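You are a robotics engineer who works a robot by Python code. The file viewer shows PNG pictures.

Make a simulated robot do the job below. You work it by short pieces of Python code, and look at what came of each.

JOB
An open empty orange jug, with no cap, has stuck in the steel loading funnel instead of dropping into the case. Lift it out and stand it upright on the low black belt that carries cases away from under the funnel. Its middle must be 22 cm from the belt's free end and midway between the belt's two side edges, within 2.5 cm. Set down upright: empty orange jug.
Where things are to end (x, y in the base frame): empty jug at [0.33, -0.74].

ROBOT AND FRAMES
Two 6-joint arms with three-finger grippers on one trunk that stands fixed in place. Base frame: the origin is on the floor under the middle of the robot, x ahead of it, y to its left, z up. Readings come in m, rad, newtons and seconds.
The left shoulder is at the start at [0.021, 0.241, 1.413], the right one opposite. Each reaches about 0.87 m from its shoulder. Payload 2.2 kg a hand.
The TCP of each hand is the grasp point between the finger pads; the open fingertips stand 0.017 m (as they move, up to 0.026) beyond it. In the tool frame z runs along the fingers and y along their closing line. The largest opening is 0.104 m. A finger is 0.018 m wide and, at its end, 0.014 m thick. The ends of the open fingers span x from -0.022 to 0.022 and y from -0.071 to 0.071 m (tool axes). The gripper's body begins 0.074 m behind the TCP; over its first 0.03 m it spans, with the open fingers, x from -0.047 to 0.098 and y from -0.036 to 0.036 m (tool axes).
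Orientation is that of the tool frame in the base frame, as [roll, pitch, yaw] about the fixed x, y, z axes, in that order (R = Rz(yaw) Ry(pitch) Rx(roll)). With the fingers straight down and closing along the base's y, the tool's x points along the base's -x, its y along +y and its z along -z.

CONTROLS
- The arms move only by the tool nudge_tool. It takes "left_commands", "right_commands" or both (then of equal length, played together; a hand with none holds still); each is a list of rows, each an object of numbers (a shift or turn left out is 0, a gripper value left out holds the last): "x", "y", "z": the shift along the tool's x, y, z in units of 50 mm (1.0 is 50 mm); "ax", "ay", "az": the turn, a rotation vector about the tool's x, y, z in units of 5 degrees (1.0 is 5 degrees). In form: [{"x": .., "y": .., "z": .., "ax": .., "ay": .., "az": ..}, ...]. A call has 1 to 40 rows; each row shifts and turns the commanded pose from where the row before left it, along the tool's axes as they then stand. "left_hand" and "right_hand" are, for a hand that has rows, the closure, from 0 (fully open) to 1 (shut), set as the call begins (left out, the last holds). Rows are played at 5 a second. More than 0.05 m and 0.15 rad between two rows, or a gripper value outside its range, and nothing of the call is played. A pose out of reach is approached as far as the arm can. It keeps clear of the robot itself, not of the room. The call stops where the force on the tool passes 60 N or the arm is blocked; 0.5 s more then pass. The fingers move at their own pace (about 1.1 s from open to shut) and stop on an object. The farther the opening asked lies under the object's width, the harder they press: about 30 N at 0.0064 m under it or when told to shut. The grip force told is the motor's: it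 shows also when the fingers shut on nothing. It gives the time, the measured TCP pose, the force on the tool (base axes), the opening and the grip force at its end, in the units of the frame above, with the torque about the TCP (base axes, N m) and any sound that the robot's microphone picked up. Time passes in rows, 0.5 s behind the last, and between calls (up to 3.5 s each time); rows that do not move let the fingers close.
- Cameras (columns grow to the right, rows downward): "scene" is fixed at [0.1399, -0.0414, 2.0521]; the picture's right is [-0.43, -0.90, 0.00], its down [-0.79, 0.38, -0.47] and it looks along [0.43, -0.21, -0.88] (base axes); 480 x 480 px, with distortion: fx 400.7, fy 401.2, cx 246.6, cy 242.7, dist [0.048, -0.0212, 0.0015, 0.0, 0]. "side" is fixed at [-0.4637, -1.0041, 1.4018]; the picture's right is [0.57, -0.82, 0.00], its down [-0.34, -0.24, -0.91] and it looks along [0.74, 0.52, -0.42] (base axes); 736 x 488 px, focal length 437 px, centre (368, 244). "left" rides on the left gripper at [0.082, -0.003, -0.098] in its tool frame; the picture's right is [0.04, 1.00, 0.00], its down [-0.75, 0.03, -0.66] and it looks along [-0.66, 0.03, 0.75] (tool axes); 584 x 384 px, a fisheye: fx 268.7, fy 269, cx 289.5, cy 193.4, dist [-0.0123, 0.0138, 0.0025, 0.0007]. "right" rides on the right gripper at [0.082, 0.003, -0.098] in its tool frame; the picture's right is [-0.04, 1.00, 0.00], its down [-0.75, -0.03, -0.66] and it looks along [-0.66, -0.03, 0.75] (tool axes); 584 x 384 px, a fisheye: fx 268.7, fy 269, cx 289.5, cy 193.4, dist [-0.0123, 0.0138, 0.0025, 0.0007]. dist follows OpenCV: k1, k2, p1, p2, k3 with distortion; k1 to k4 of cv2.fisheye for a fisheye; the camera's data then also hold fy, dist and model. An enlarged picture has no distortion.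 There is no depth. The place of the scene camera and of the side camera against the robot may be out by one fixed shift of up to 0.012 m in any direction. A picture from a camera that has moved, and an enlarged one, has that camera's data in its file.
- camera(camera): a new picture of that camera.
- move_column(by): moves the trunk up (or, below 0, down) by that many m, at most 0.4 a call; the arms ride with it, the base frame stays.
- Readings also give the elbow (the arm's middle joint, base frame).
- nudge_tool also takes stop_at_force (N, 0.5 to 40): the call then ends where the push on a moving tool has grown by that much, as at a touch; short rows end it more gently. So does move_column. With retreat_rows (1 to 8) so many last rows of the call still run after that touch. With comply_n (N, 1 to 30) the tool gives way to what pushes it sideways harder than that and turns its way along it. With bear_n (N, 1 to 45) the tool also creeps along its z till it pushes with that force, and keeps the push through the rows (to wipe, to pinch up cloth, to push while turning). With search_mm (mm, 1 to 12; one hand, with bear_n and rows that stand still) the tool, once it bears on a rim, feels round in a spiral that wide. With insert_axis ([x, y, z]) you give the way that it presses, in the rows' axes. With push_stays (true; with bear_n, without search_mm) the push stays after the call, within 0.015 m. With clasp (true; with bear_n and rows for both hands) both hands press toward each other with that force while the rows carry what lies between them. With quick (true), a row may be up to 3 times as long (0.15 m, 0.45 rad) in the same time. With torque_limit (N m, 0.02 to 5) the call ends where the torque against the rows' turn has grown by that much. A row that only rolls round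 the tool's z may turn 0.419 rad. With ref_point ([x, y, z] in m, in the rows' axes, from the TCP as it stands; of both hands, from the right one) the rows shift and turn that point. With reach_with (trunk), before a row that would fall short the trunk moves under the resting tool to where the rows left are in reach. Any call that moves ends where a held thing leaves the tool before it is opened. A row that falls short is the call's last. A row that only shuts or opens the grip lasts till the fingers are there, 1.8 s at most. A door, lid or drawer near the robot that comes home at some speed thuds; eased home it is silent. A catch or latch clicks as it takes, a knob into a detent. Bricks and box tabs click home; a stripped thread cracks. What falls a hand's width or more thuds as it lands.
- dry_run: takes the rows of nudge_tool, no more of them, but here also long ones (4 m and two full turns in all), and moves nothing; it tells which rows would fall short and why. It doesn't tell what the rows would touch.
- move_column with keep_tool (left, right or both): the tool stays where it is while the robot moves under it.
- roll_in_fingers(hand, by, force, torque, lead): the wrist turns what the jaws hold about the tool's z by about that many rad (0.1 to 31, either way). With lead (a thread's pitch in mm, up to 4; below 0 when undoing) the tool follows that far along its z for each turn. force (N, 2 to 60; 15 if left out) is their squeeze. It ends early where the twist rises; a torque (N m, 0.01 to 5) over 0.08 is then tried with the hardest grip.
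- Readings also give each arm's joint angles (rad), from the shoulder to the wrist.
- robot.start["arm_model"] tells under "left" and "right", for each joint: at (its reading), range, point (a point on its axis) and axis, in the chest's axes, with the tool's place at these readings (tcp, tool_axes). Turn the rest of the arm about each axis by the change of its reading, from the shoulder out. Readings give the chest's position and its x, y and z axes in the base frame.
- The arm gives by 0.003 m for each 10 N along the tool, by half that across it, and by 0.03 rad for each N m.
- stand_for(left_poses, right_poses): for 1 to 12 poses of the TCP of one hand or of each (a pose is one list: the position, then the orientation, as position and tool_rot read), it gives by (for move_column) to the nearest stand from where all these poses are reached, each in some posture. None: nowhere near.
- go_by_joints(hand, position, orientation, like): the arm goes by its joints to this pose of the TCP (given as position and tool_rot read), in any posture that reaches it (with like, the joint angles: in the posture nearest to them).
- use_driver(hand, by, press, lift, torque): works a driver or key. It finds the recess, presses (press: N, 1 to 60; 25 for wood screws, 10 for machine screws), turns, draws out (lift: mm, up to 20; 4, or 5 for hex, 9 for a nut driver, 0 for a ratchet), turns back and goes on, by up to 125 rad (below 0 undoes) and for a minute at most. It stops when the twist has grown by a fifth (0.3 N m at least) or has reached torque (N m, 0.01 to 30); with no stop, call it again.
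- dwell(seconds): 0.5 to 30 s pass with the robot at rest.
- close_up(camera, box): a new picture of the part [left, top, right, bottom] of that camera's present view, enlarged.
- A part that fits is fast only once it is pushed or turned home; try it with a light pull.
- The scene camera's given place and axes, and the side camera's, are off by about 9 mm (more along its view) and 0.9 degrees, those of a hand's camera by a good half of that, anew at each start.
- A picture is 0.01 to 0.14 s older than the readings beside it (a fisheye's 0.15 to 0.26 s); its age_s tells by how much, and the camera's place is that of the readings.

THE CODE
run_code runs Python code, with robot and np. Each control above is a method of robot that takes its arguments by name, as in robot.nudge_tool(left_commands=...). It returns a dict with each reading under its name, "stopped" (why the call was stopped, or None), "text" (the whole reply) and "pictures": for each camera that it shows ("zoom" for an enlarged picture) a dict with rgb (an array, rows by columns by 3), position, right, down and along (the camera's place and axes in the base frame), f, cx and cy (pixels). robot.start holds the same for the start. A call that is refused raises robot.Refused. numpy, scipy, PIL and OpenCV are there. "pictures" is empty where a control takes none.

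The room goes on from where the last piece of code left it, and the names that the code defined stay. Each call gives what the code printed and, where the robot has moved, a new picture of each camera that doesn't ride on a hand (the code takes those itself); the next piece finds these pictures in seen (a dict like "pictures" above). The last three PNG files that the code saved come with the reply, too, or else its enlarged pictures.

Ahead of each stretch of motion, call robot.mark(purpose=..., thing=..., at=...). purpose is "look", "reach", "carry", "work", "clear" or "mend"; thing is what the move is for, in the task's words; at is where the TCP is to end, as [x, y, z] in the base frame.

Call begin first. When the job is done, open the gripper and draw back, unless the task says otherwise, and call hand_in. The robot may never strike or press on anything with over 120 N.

Request:
begin()

```text
The code runs in /workdir/runs/start0.
clock: 0.0
left_position: [0.6142, 0.2407, 1.1226]
left_tool_rot: [3.141, 0.001, -3.141]
left_force: [0.4, -0.1, 0.3]
left_ft_torque: [0.01, 0.03, 0.0]
left_opening: 0.1041
left_grasp_force: 0.1
left_joint angles: [0.927, 0.0, 0.0, 1.079, 0.0, -2.002, 0.0]
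left_elbow: [0.3128, 0.2394, 1.2303]
right_position: [0.3586, -0.4083, 1.281]
right_tool_rot: [-3.141, -0.001, 3.142]
right_force: [0.6, 0.8, -0.6]
right_ft_torque: [-0.02, 0.01, 0.0]
right_opening: 0.104
right_grasp_force: 0.1
right_joint angles: [-0.15, 2.234, 0.0, 2.086, 2.1, -1.122, 0.445]
right_elbow: [0.0831, -0.5114, 1.6189]
trunk travel left (down, up): [-0.605, 0.137]
chest position: [0.0007, -0.0001, 1.4133]
chest axes: [[1.0, 0.0, -0.0045], [0.0, 1.0, 0.0001], [0.0045, -0.0001, 1.0]]
at 0 s; pictures: scene, side
```

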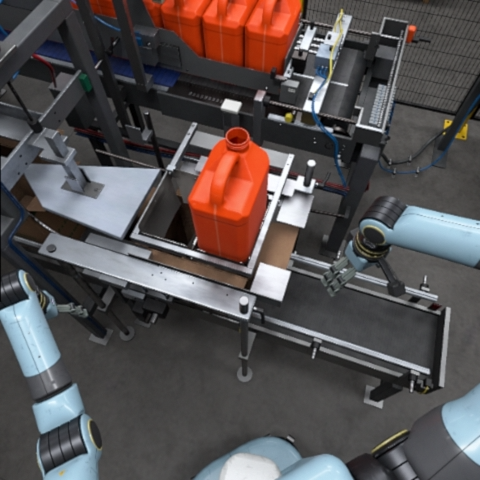

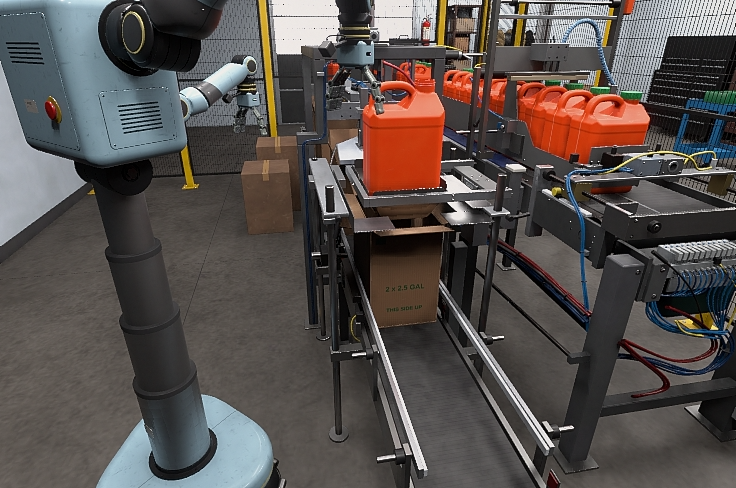

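```python
import pprint
print({k:(v if k not in('pictures','text') else None) for k,v in robot.start.items()})
for k,v in robot.start['pictures'].items():
    print(k,{a:b for a,b in v.items() if a!='rgb'})
z1=robot.close_up(camera='scene',box=[150,110,330,290])
z2=robot.close_up(camera='side',box=[320,60,500,240])
for z in (z1,z2):
    print(z['text'])
    print({a:b for a,b in z['pictures']['zoom'].items() if a!='rgb'}, z['pictures']['zoom']['rgb'].shape)
```

```text
{'stopped': None, 'text': None, 'clock': 0.0, 'left_position': [0.6142, 0.2407, 1.1226], 'left_tool_rot': [3.141, 0.001, -3.141], 'left_force': [0.4, -0.1, 0.3], 'left_ft_torque': [0.01, 0.03, 0.0], 'left_opening': 0.1041, 'left_grasp_force': 0.1, 'left_joint angles': [0.927, 0.0, 0.0, 1.079, 0.0, -2.002, 0.0], 'left_elbow': [0.3128, 0.2394, 1.2303], 'right_position': [0.3586, -0.4083, 1.281], 'right_tool_rot': [-3.141, -0.001, 3.142], 'right_force': [0.6, 0.8, -0.6], 'right_ft_torque': [-0.02, 0.01, 0.0], 'right_opening': 0.104, 'right_grasp_force': 0.1, 'right_joint angles': [-0.15, 2.234, 0.0, 2.086, 2.1, -1.122, 0.445], 'right_elbow': [0.0831, -0.5114, 1.6189], 'trunk travel left (down, up)': [-0.605, 0.137], 'chest position': [0.0007, -0.0001, 1.4133], 'chest axes': [[1.0, 0.0, -0.0045], [0.0, 1.0, 0.0001], [0.0045, -0.0001, 1.0]], 'pictures': None, 'arm_model': {'left': {'at': [0.92764, -0.00017, 0.0, 1.07896, -0.00035, -2.00259, -0.00017], 'range': [[-1.15192, 2.96706], [-0.40143, 2.56563], [0.0, 0.0], [0.03491, 2.51327], [-2.86234, 2.86234], [-2.00713, 2.00713], [-3.00197, 3.00197]], 'point': [[0.0194, 0.1704, 0.0002], [0.0194, 0.2413, 0.0002], [0.1019, 0.2413, -0.0615], [0.3124, 0.2413, -0.1811], [0.4171, 0.2413, -0.1659], [0.6124, 0.2413, -0.0749], [0.6126, 0.2413, -0.1299]], 'axis': [[0.0, -1.0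, 0.0001], [0.5994, 0.0001, 0.8004], [0.0, 0.0, 0.0], [-0.0001, -1.0, 0.0002], [-0.9063, 0.0, -0.4225], [0.0, -1.0, -0.0001], [-0.0045, -0.0001, 1.0]], 'slides': [False, False, False, False, False, False, False], 'tcp': [0.6133, 0.2413, -0.287], 'tool_axes': [[-1.0, 0.0002, -0.0045], [0.0002, 1.0, 0.0001], [0.0045, 0.0001, -1.0]]}, 'right': {'at': [-0.1501, 2.23455, 0.0, 2.08637, 2.09893, -1.1219, 0.44541], 'range': [[-1.15192, 2.96706], [-0.40143, 2.56563], [0.0, 0.0], [0.03491, 2.51327], [-2.86234, 2.86234], [-2.00713, 2.00713], [-3.00197, 3.00197]], 'point': [[0.0194, -0.1701, 0.0003], [0.0194, -0.241, 0.0003], [0.0289, -0.3221, 0.063], [0.0811, -0.5114, 0.2048], [0.1809, -0.4928, 0.1751], [0.3565, -0.4092, 0.0824], [0.3567, -0.4092, 0.0274]], 'axis': [[0.0, -1.0, 0.0001], [-0.9888, 0.0, 0.1492], [0.0, 0.0, 0.0], [0.1175, 0.6161, 0.7788], [0.8149, 0.3884, -0.4302], [0.431, -0.9023, 0.0018], [0.0046, 0.0002, -1.0]], 'slides': [False, False, False, False, False, False, False], 'tcp': [0.3575, -0.4091, -0.1297], 'tool_axes': [[-1.0, -0.0001, -0.0046], [-0.0001, 1.0, 0.0002], [0.0046, 0.0002, -1.0]]}}}
scene {'position': array([ 0.1399, -0.0414,  2.0521]), 'right': array([-0.434 , -0.9009,  0.    ]), 'down': array([-0.7933,  0.3821, -0.474 ]), 'along': array([ 0.427 , -0.2057, -0.8805]), 'f': 400.7, 'cx': 246.6, 'cy': 242.7, 'fy': 401.2, 'dist': array([ 0.048 , -0.0212,  0.0015,  0.    ,  0.    ]), 'model': 'radial', 'age_s': 0.038}
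right {'position': array([ 0.2765, -0.4064,  1.3794]), 'right': array([ 4.080e-02,  9.992e-01, -6.000e-04]), 'down': array([ 0.7538, -0.0304,  0.6565]), 'along': array([ 0.6559, -0.0272, -0.7544]), 'f': 268.7, 'cx': 289.5, 'cy': 193.4, 'fy': 269.0, 'dist': array([-0.0123,  0.0138,  0.0025,  0.0007]), 'model': 'fisheye', 'age_s': 0.228}
left {'position': array([0.5323, 0.2386, 1.2193]), 'right': array([-0.0391,  0.9992,  0.001 ]), 'down': array([0.7539, 0.0288, 0.6564]), 'along': array([ 0.6559,  0.0264, -0.7544]), 'f': 268.7, 'cx': 289.5, 'cy': 193.4, 'fy': 269.0, 'dist': array([-0.0123,  0.0138,  0.0025,  0.0007]), 'model': 'fisheye', 'age_s': 0.192}
side {'position': array([-0.4637, -1.0041,  1.4018]), 'right': array([ 0.5748, -0.8183,  0.    ]), 'down': array([-0.3432, -0.2411, -0.9078]), 'along': array([ 0.7428,  0.5218, -0.4194]), 'f': 436.7, 'cx': 368.0, 'cy': 244.0, 'age_s': 0.039}
2.67 times; it has an f, cx and cy of its own
{'position': array([ 0.1399, -0.0414,  2.0521]), 'right': array([-0.434 , -0.9009,  0.    ]), 'down': array([-0.7933,  0.3821, -0.474 ]), 'along': array([ 0.427 , -0.2057, -0.8805]), 'f': 1071.7, 'cx': 257.4, 'cy': 353.4, 'age_s': 0.038} (480, 480, 3)
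2.71 times; it has an f, cx and cy of its own
{'position': array([-0.4637, -1.0041,  1.4018]), 'right': array([ 0.5748, -0.8183,  0.    ]), 'down': array([-0.3432, -0.2411, -0.9078]), 'along': array([ 0.7428,  0.5218, -0.4194]), 'f': 1184.0, 'cx': 254.1, 'cy': 498.8, 'age_s': 0.039} (488, 736, 3)
at 0 s; pictures: 002_zoom.png, 003_zoom.png
```

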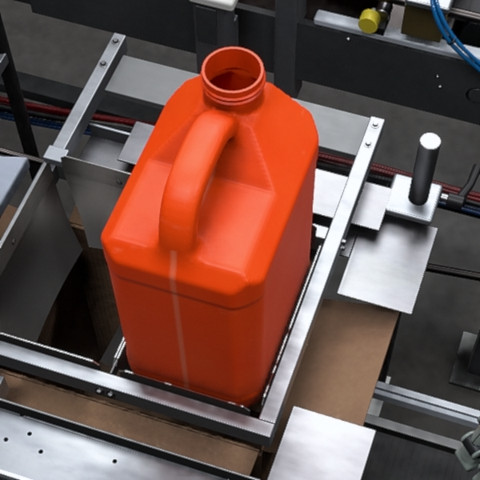

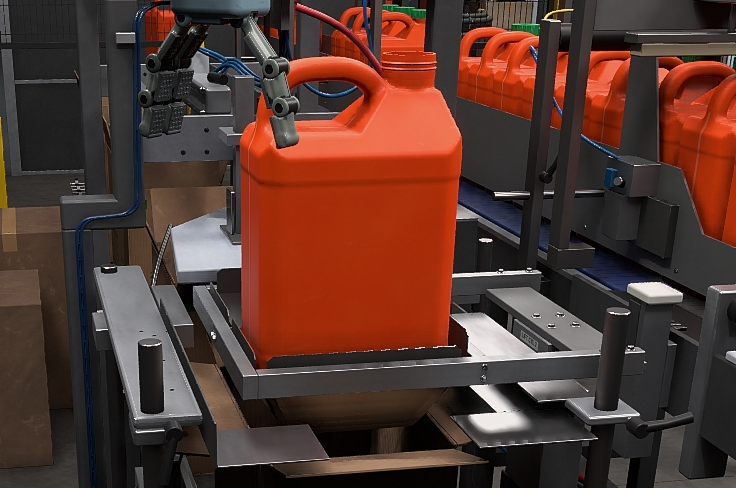

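```python
from PIL import Image
import cv2
r=robot.camera(camera='right')
R0=r['pictures']['right']
Image.fromarray(R0['rgb']).resize((1168,768),Image.LANCZOS).save('r0.png')
z3=robot.close_up(camera='scene',box=[240,200,480,440])
z4=robot.close_up(camera='side',box=[300,268,632,488])
Image.fromarray(z3['pictures']['zoom']['rgb']).resize((960,960),Image.LANCZOS).save('z3.png')
Image.fromarray(z4['pictures']['zoom']['rgb']).save('z4.png')
for z in (z3,z4):
    print({a:b for a,b in z['pictures']['zoom'].items() if a!='rgb'}, z['pictures']['zoom']['rgb'].shape)
```

```text
{'position': array([ 0.1399, -0.0414,  2.0521]), 'right': array([-0.434 , -0.9009,  0.    ]), 'down': array([-0.7933,  0.3821, -0.474 ]), 'along': array([ 0.427 , -0.2057, -0.8805]), 'f': 810.5, 'cx': 13.7, 'cy': 86.1, 'age_s': 0.038} (480, 480, 3)
{'position': array([-0.4637, -1.0041,  1.4018]), 'right': array([ 0.5748, -0.8183,  0.    ]), 'down': array([-0.3432, -0.2411, -0.9078]), 'along': array([ 0.7428,  0.5218, -0.4194]), 'f': 968.2, 'cx': 150.7, 'cy': -52.9, 'age_s': 0.039} (488, 736, 3)
at 0 s; pictures: r0.png, z3.png, z4.png
```

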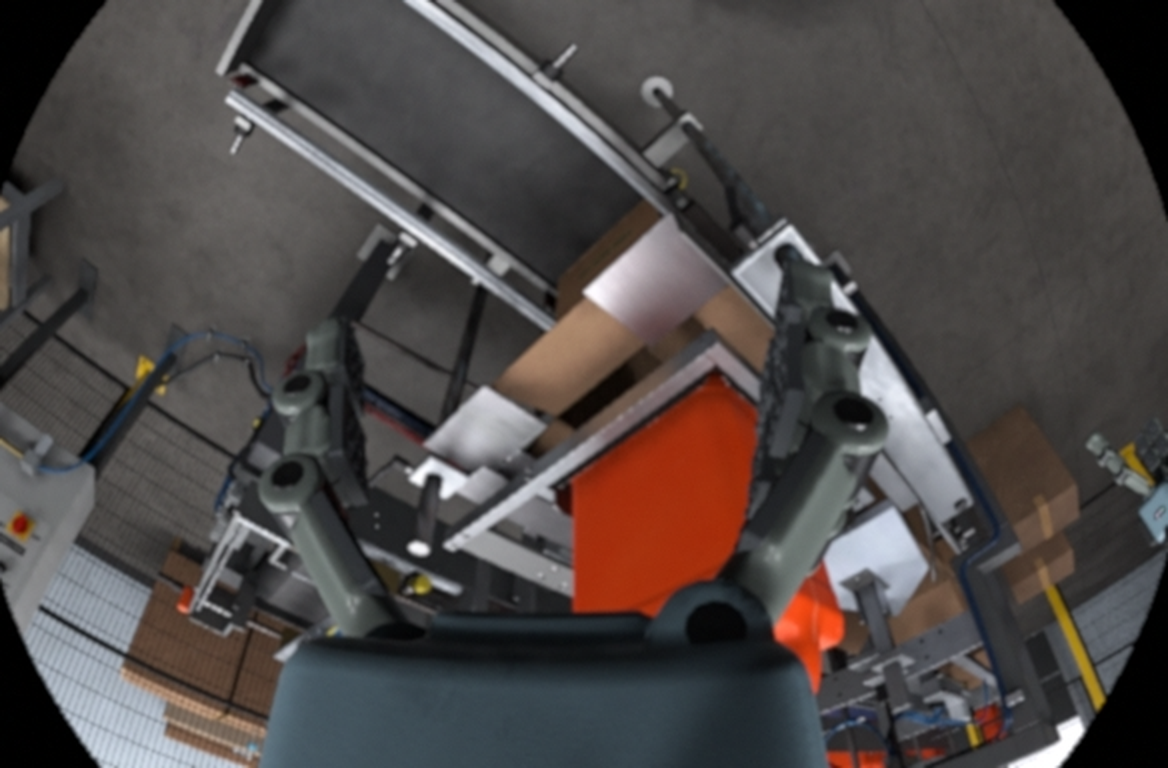

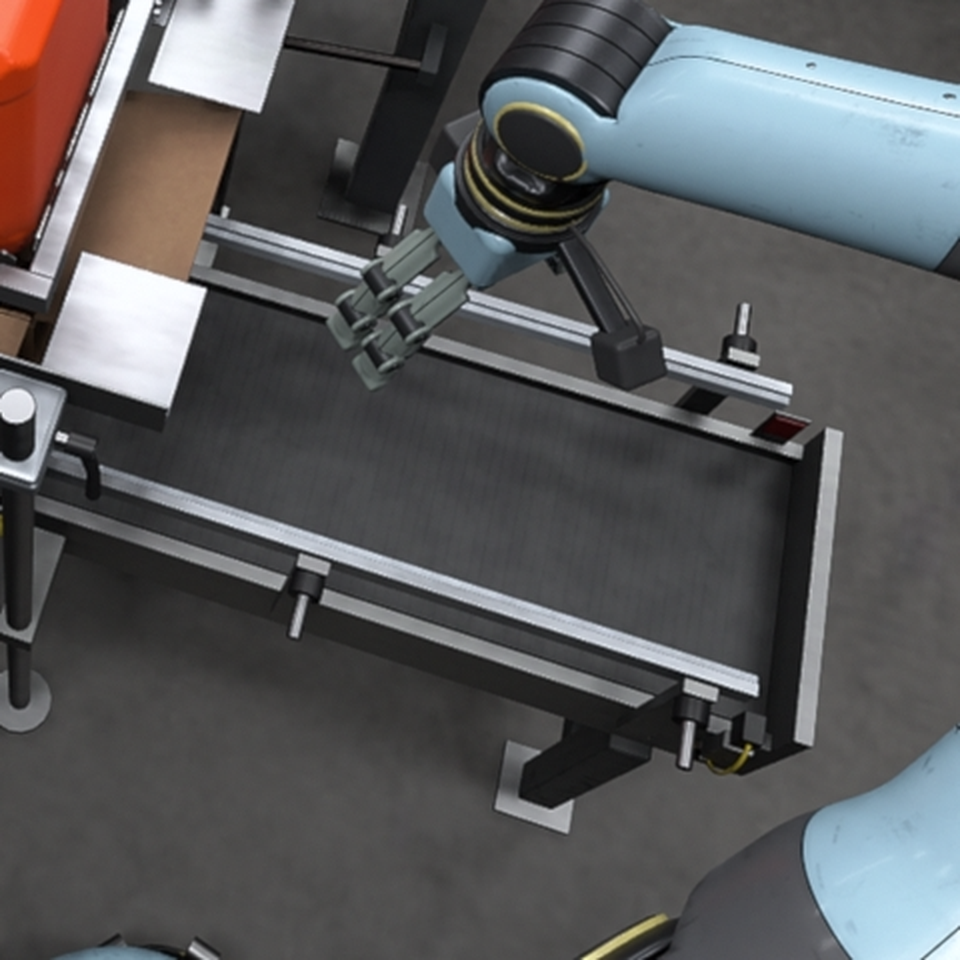

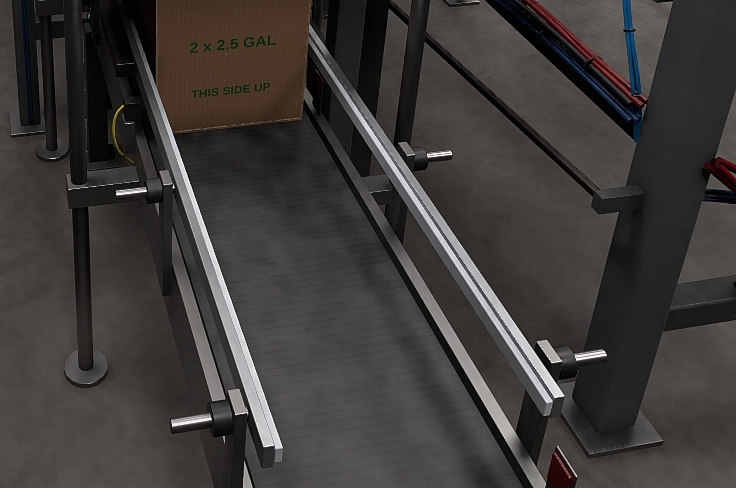

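```python
def ray(P,u,v):
    f=P['f'];fy=P.get('fy',f)
    K=np.array([[f,0,P['cx']],[0,fy,P['cy']],[0,0,1.]])
    pt=np.array([[[u,v]]],float)
    m=P.get('model')
    if m=='fisheye': x,y=cv2.fisheye.undistortPoints(pt,K,np.array(P['dist'],float))[0,0]
    elif m=='radial': x,y=cv2.undistortPoints(pt,K,np.array(P['dist'],float))[0,0]
    else: x,y=(u-P['cx'])/f,(v-P['cy'])/fy
    d=x*np.array(P['right'])+y*np.array(P['down'])+np.array(P['along'])
    return np.array(P['position']),d/np.linalg.norm(d)
def tri(*obs):
    A=np.zeros((3,3));b=np.zeros(3);rs=[ray(*o) for o in obs]
    for o,d in rs:
        M=np.eye(3)-np.outer(d,d);A+=M;b+=M@o
    p=np.linalg.solve(A,b)
    return p,[round(float(np.linalg.norm(np.cross(p-o,d))),4) for o,d in rs]
def onz(P,u,v,z):
    o,d=ray(P,u,v);return o+d*(z-o[2])/d[2]
def proj(P,X):
    X=np.atleast_2d(X)-np.array(P['position'])
    c=np.stack([X@np.array(P['right']),X@np.array(P['down']),X@np.array(P['along'])],1)
    f=P['f'];fy=P.get('fy',f)
    K=np.array([[f,0,P['cx']],[0,fy,P['cy']],[0,0,1.]])
    m=P.get('model')
    if m=='fisheye': return cv2.fisheye.projectPoints(c[None],np.zeros(3),np.zeros(3),K,np.array(P['dist'],float))[0][0]
    return cv2.projectPoints(c,np.zeros(3),np.zeros(3),K,np.array(P['dist'],float) if m=='radial' else np.zeros(5))[0][:,0]
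np.set_printoptions(precision=4,suppress=True)
Z1,Z2,Z3,Z4=[z['pictures']['zoom'] for z in (z1,z2,z3,z4)]
print('neck',tri((Z1,233,69),(Z2,409,54)))
print('post top',tri((Z1,430,140),(Z2,618,311)))
print('frame corner',tri((Z1,272,425),(Z2,245,373)))
print('rail far end',tri((Z3,791/2,389/2),(Z4,556,400)))
print('rail near end',tri((Z3,758/2,683/2),(Z4,272,449)))
print('pin far',tri((Z3,745/2,305/2),(Z4,606,355)))
print('pin near',tri((Z3,684/2,767/2),(Z4,171,426)))
print('floor foot',tri((Z3,18/2,702/2),(Z4,86,366)))
a=robot.close_up(camera='scene',box=[180,120,280,220])['pictures']['zoom']
b=robot.close_up(camera='side',box=[345,65,465,145])['pictures']['zoom']
Z5,Z6=a,b
Image.fromarray(a['rgb']).resize((960,960),Image.LANCZOS).save('a.png')
Image.fromarray(b['rgb']).resize((1472,976),Image.LANCZOS).save('b.png')
```

```text
neck (array([ 0.7915, -0.3314,  1.2959]), [0.0032, 0.0032])
post top (array([ 0.8082, -0.5971,  1.0384]), [0.0051, 0.0051])
frame corner (array([ 0.5732, -0.2668,  0.9718]), [0.0033, 0.0033])
rail far end (array([ 0.3215, -0.9387,  0.5935]), [0.0027, 0.0027])
rail near end (array([ 0.1138, -0.737 ,  0.5945]), [0.0003, 0.0003])
pin far (array([ 0.4152, -0.9636,  0.5838]), [0.0066, 0.0066])
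pin near (array([ 0.0853, -0.6411,  0.5852]), [0.0012, 0.0012])
floor foot (array([ 0.4801, -0.1942,  0.0145]), [0.0065, 0.0065])
at 0 s; pictures: a.png, b.png
```

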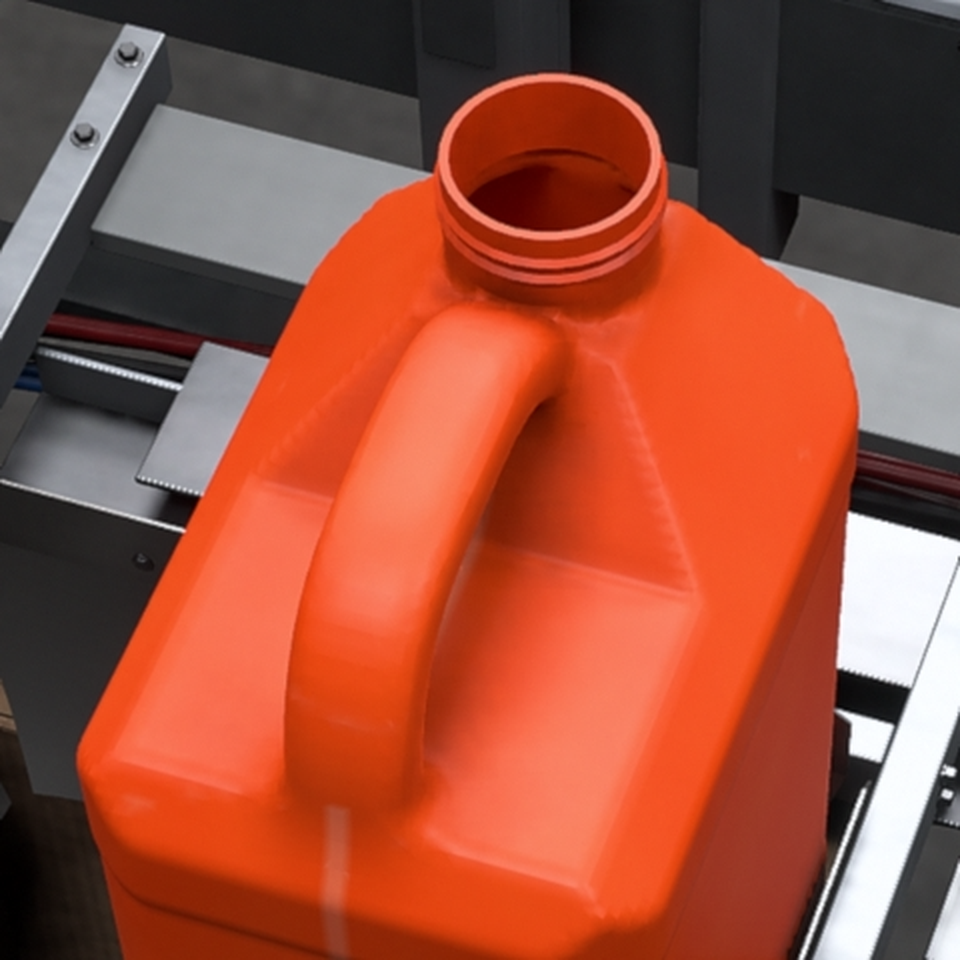

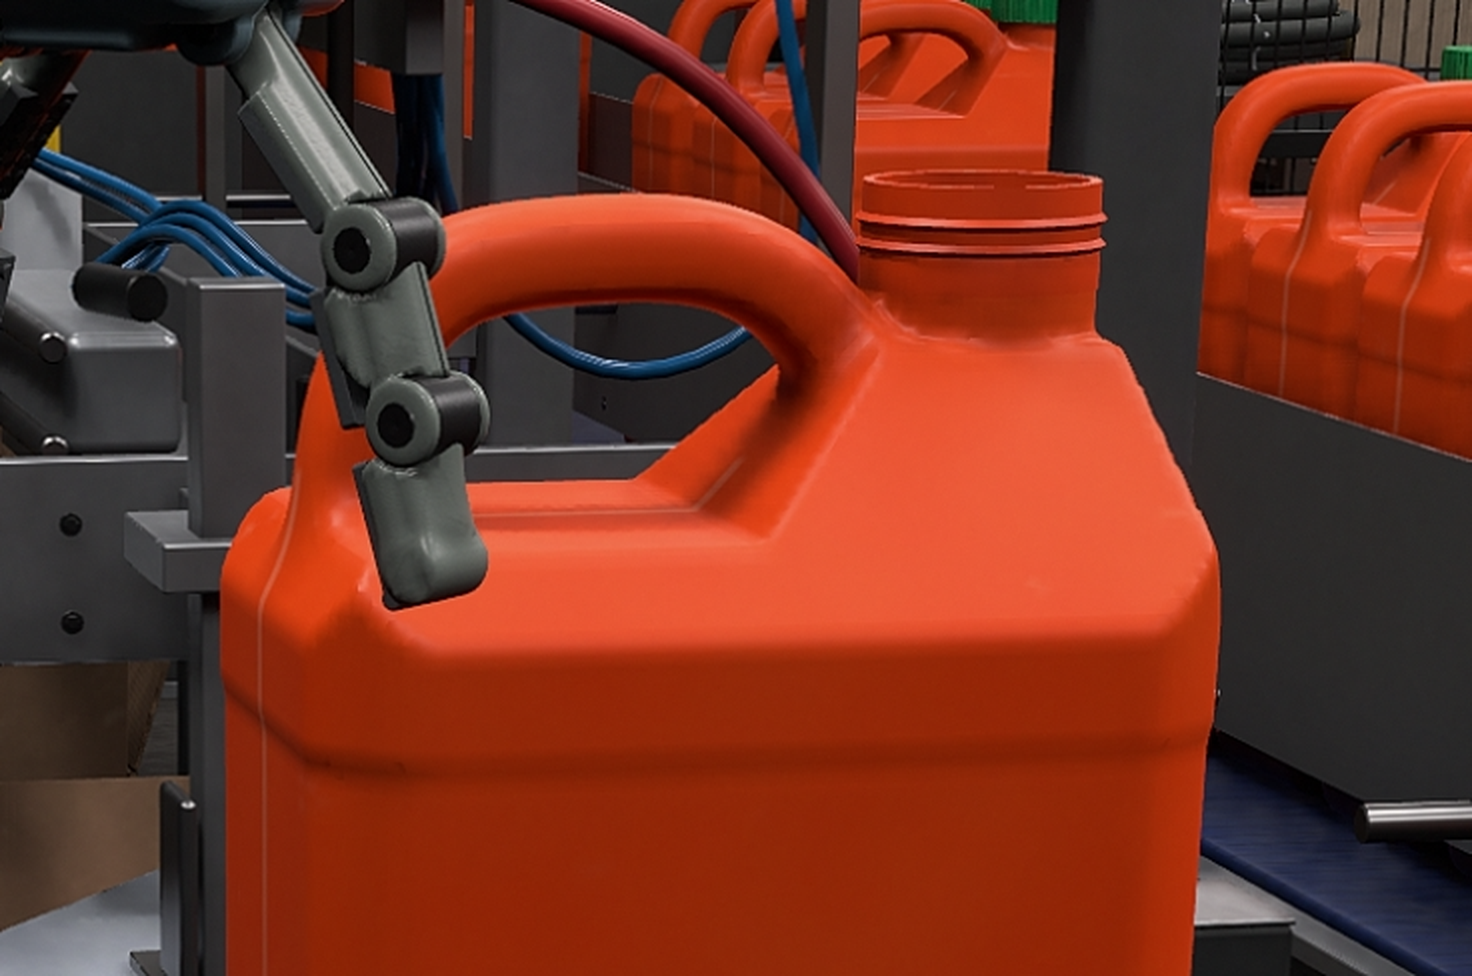

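```python
print('neck',tri((Z5,550/2,156/2),(Z6,982/2,179/2)))
print('seam top',tri((Z5,337/2,808/2),(Z6,296/2,500/2)))
print('seam at crease',tri((Z5,338/2,955/2),(Z6,263/2,722/2)))
print('notch near',tri((Z5,697/2,597/2),(Z6,775/2,540/2)))
print('notch far',tri((Z5,258/2,480/2),(Z6,635/2,480/2)))
print('flat corner near',tri((Z5,595/2,890/2),(Z6,400/2,620/2)))
# machine direction
p1=onz(Z3,210/2,222/2,0.594);p2=onz(Z3,791/2,389/2,0.594);print(p1,p2,np.degrees(np.arctan2(*(p1-p2)[1::-1])))
p1=onz(Z3,110/2,478/2,0.594);p2=onz(Z3,758/2,683/2,0.594);print(p1,p2,np.degrees(np.arctan2(*(p1-p2)[1::-1])))
p1=onz(Z1,272,425,0.972);p2=onz(Z1,383,120,0.972);print(p1,p2,np.degrees(np.arctan2(*(p2-p1)[1::-1])))
L0=robot.camera(camera='left')['pictures']['left']
Image.fromarray(L0['rgb']).resize((1168,768),Image.LANCZOS).save('l0.png')
Z7=robot.close_up(camera='right',box=[190,90,490,310])['pictures']['zoom']
Image.fromarray(Z7['rgb']).resize((1168,768),Image.LANCZOS).save('z7.png');print(Z7['rgb'].shape)
Z8=robot.close_up(camera='side',box=[335,150,485,250])['pictures']['zoom']
Image.fromarray(Z8['rgb']).resize((1472,976),Image.LANCZOS).save('z8.png')
```

```text
neck (array([ 0.7912, -0.3312,  1.2963]), [0.0037, 0.0037])
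seam top (array([ 0.6708, -0.2109,  1.2256]), [0.0003, 0.0003])
seam at crease (array([ 0.6635, -0.2045,  1.1711]), [0.001, 0.001])
notch near (array([ 0.6981, -0.3293,  1.2199]), [0.0038, 0.0038])
notch far (array([ 0.7844, -0.2377,  1.2194]), [0.0023, 0.0023])
flat corner near (array([ 0.6326, -0.2666,  1.2052]), [0.0012, 0.0012])
[ 0.7162 -0.5227  0.594 ] [ 0.3198 -0.9358  0.594 ] 46.18460871496139
[ 0.5236 -0.3113  0.594 ] [ 0.1136 -0.737   0.594 ] 46.079991468130274
[ 0.5758 -0.2693  0.972 ] [ 0.9027 -0.5896  0.972 ] -44.416948334366396
(584, 584, 3)
at 0 s; pictures: l0.png, z7.png, z8.png
```

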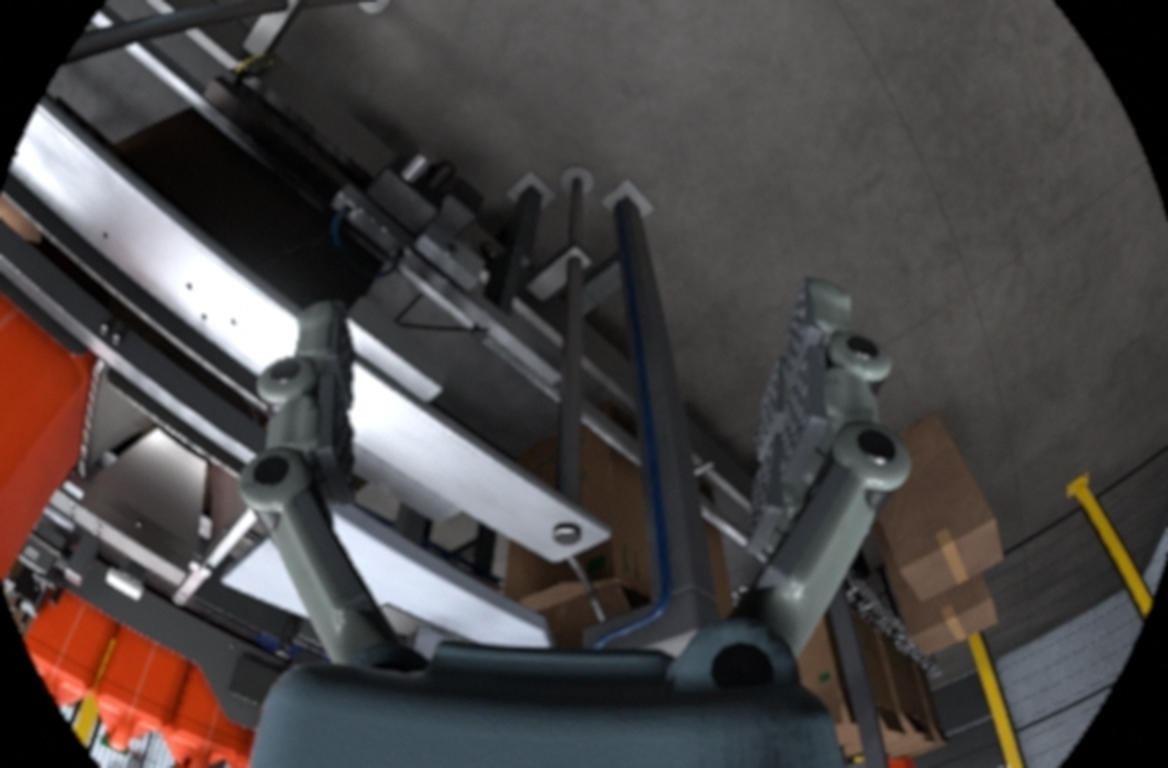

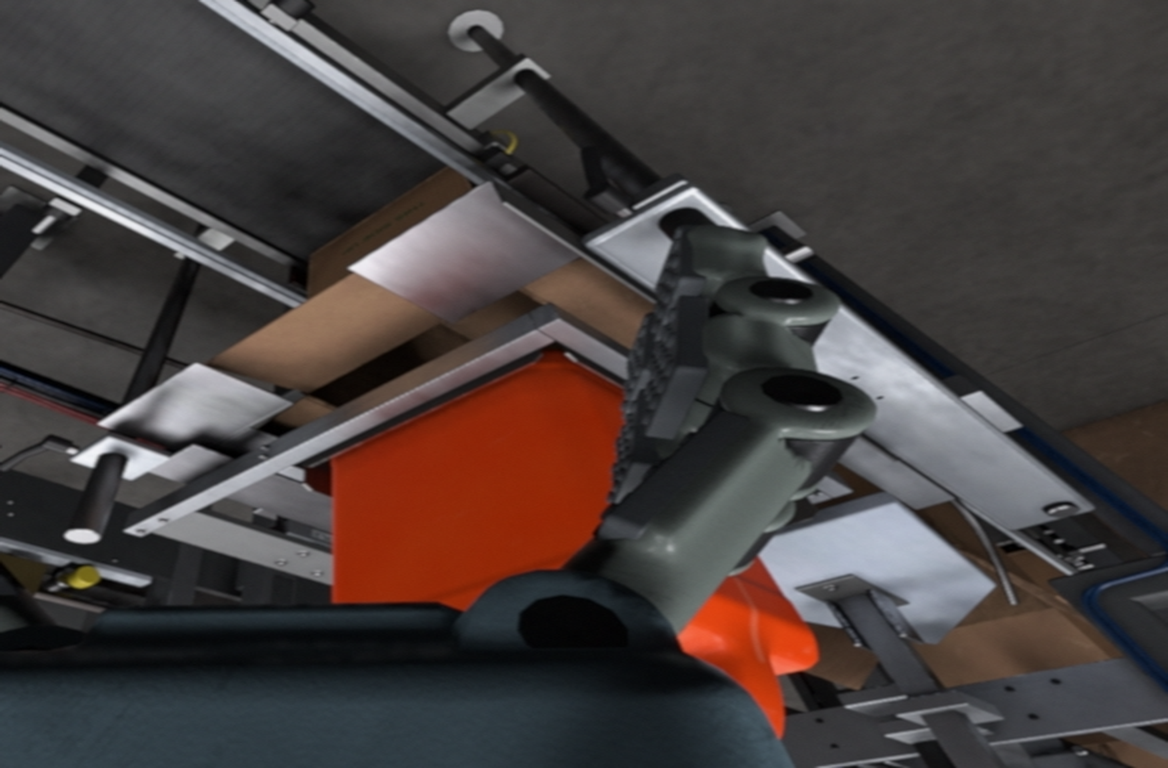

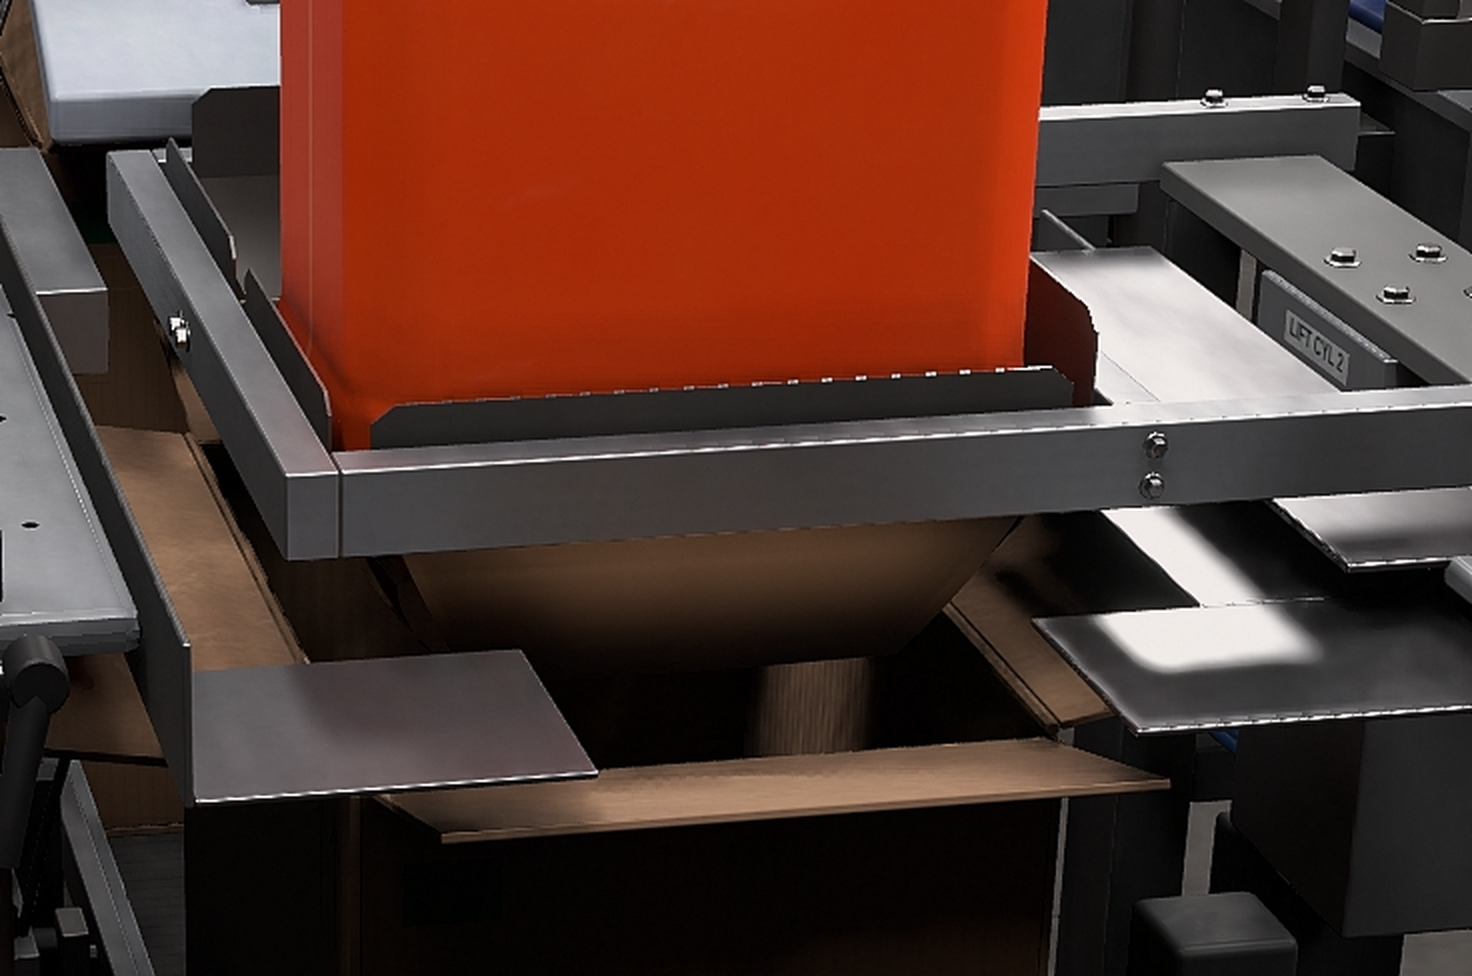

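```python
from scipy.spatial.transform import Rotation as Rot, Slerp
yaw=np.radians(-44.5)
U=np.array([np.cos(yaw),np.sin(yaw),0]);V=np.array([-np.sin(yaw),np.cos(yaw),0]);EZ=np.array([0,0,1.])
N0=np.array([0.7912,-0.3312,1.2963])
def onplane(P,u,v,p0,n):
    o,d=ray(P,u,v);return o+d*((p0-o)@n)/(d@n)
for nm,(u,v) in dict(t0=(300,450),t1=(320,360),t2=(450,213),t3=(520,198),t4=(620,193),t5=(700,198),t6=(780,222),t7=(850,280),b1=(455,338),b2=(510,314),b3=(600,303),b4=(680,303),b5=(745,325),flat=(600,513),nl=(861,180),nr=(1103,180),seam1=(262,610),seam2=(266,970)).items():
    p=onplane(Z6,u/2,v/2,N0,V);print(nm,round((p-N0)@U,4),round(p[2],4))
for u,v in [(309,0),(311,310)]:
    p=onplane(Z8,u/2,v/2,N0,V);print('seam',round((p-N0)@U,4),round(p[2],4))
for u,v in [(1047,0),(1024,360)]:
    p=onplane(Z8,u/2,v/2,N0-V*0.07,V);print('front edge',round((p-N0)@U,4),round(p[2],4))
for u,v in [(172,252),(176,290),(186,385)]:
    p=onplane(Z1,u,v,N0-U*0.18,U);print('seam scene',round((p-N0)@V,4),round(p[2],4))
for u,v in [(400,405),(1050,367)]:
    p=onplane(Z8,u/2,v/2,N0-V*0.09,V);print('funnel lip',round((p-N0)@U,4),round(p[2],4))
print('case corner',tri((Z4,302,119),(Z7,308/2,256*584/768)))
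print('case corner',tri((Z4,172,133),(Z7,446/2,168*584/768)))
def toolR(yaw,t):
    u=np.array([np.cos(yaw),np.sin(yaw),0]);v=np.array([-np.sin(yaw),np.cos(yaw),0])
    z=u*np.sin(t)-EZ*np.cos(t);x=np.cross(v,z)
    return np.stack([x,v,z],1)
def rpy(R): return Rot.from_matrix(R).as_euler('xyz')
G=N0-U*0.095;G[2]=1.277
for t in (0,15,25,35,45):
    R=toolR(yaw,np.radians(t))
    print(t,robot.stand_for(right_poses=[list(map(float,[*G,*rpy(R)])),list(map(float,[*(G+EZ*0.11),*rpy(R)]))])['text'])
    for y2 in (-44,-134):
        R2=toolR(np.radians(y2),np.radians(t))
        print('   place',y2,robot.stand_for(right_poses=[list(map(float,[0.33,-0.74,0.84,*rpy(R2)]))])['text'])
```

```text
t0 -0.1697 1.2376
t1 -0.1647 1.2588
t2 -0.1323 1.2925
t3 -0.1148 1.2957
t4 -0.0896 1.2965
t5 -0.0692 1.2951
t6 -0.0486 1.2892
t7 -0.0299 1.2753
b1 -0.1307 1.2633
b2 -0.1168 1.2687
b3 -0.094 1.2709
b4 -0.0735 1.2706
b5 -0.0566 1.2651
flat -0.0927 1.2207
nl -0.0282 1.2987
nr 0.0345 1.2979
seam1 -0.1794 1.1993
seam2 -0.1785 1.1091
seam -0.1792 1.0918
seam -0.1787 0.9877
front edge 0.0468 1.0981
front edge 0.0477 0.979
seam scene -0.0022 1.2402
seam scene -0.0014 1.1743
seam scene 0.0012 0.9689
funnel lip -0.1663 0.9824
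funnel lip 0.0494 0.9827
case corner (array([ 0.7717, -0.4573,  0.4859]), [0.0159, 0.0159])
case corner (array([ 0.6218, -0.2966,  0.4749]), [0.0108, 0.0108])
0 by: None
   place -44 by: -0.2
   place -134 by: -0.2
15 by: None
   place -44 by: -0.1
   place -134 by: -0.2
25 by: None
   place -44 by: -0.1
   place -134 by: -0.3
35 by: 0.1
   place -44 by: -0.1
   place -134 by: -0.4
45 by: 0.0
   place -44 by: -0.1
   place -134 by: -0.4
at 0 s; pictures: scene, side
```

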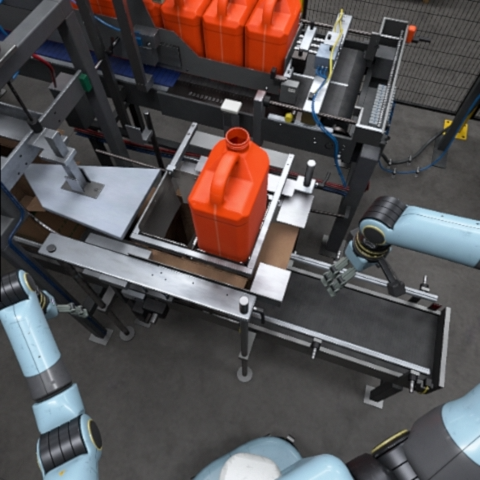

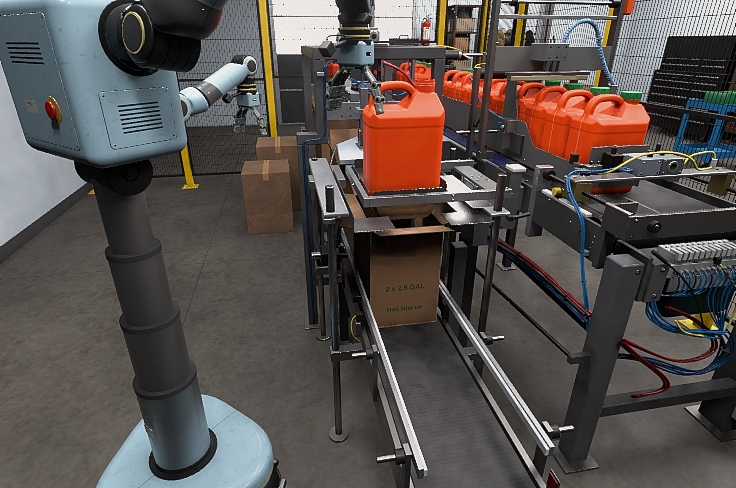

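```python
pts=dict(post=[0.8082,-0.5971,1.0384],corner=[0.5732,-0.2668,0.9718],railfar=[0.3215,-0.9387,0.5935],pinfar=[0.4152,-0.9636,0.5838],foot=[0.4801,-0.1942,0.0145],railnear=[0.1138,-0.737,0.5945])
pts['flapn']=tri((Z3,103,144),(Z8,597/2,774/2))[0]
pts['flapf']=tri((Z3,261/2,111/2),(Z8,1138/2,733/2))[0]
S0=robot.start['pictures']['scene'];D0=robot.start['pictures']['side']
pts['bolt']=tri((S0,51,248),(Z2,108,268))[0]
pts['fbolt']=tri((Z5,128/2,52/2),(Z8,1316/2,90/2))[0]
print(pts)
cams=dict(scene=S0,side=D0,right=R0,left=L0)
tiles={}
def tile(cam,X,half):
    P=cams[cam];u,v=proj(P,X)[0];H,W=P['rgb'].shape[:2]
    if not(2<u<W-2 and 2<v<H-2): return None
    box=[max(0,u-half),max(0,v-half),min(W,u+half),min(H,v+half)]
    Z=robot.close_up(camera=cam,box=[int(round(b)) for b in box])['pictures']['zoom']
    cu,cv_=proj(Z,X)[0];h,w=Z['rgb'].shape[:2]
    x0=int(np.clip(cu-120,0,w-240));y0=int(np.clip(cv_-120,0,h-240))
    T=dict(Z);T['rgb']=Z['rgb'][y0:y0+240,x0:x0+240].copy();T['cx']=Z['cx']-x0;T['cy']=Z['cy']-y0
    return T
names=list(pts)
for s in range(2):
    sheet=np.zeros((960,1200,3),np.uint8)
    for i,n in enumerate(names[5*s:5*s+5]):
        for j,c in enumerate(cams):
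            try:T=tile(c,np.array(pts[n]),40 if j<2 else 50)
            except Exception as e: print(n,c,e);T=None
            if T is None: continue
            tiles[n,c]=T;sheet[240*j:240*j+240,240*i:240*i+240]=T['rgb']
            cv2.putText(sheet,n+' '+c,(240*i+3,240*j+14),0,0.45,(0,255,0),1)
    Image.fromarray(sheet).save(f'sheet{s}.png')
```

```text
{'post': [0.8082, -0.5971, 1.0384], 'corner': [0.5732, -0.2668, 0.9718], 'railfar': [0.3215, -0.9387, 0.5935], 'pinfar': [0.4152, -0.9636, 0.5838], 'foot': [0.4801, -0.1942, 0.0145], 'railnear': [0.1138, -0.737, 0.5945], 'flapn': array([ 0.5464, -0.3917,  0.9037]), 'flapf': array([ 0.6675, -0.5102,  0.9035]), 'bolt': array([0.9206, 0.2508, 0.9475]), 'fbolt': array([ 1.1897, -0.3348,  0.9708])}
at 0 s; pictures: sheet0.png, sheet1.png
```

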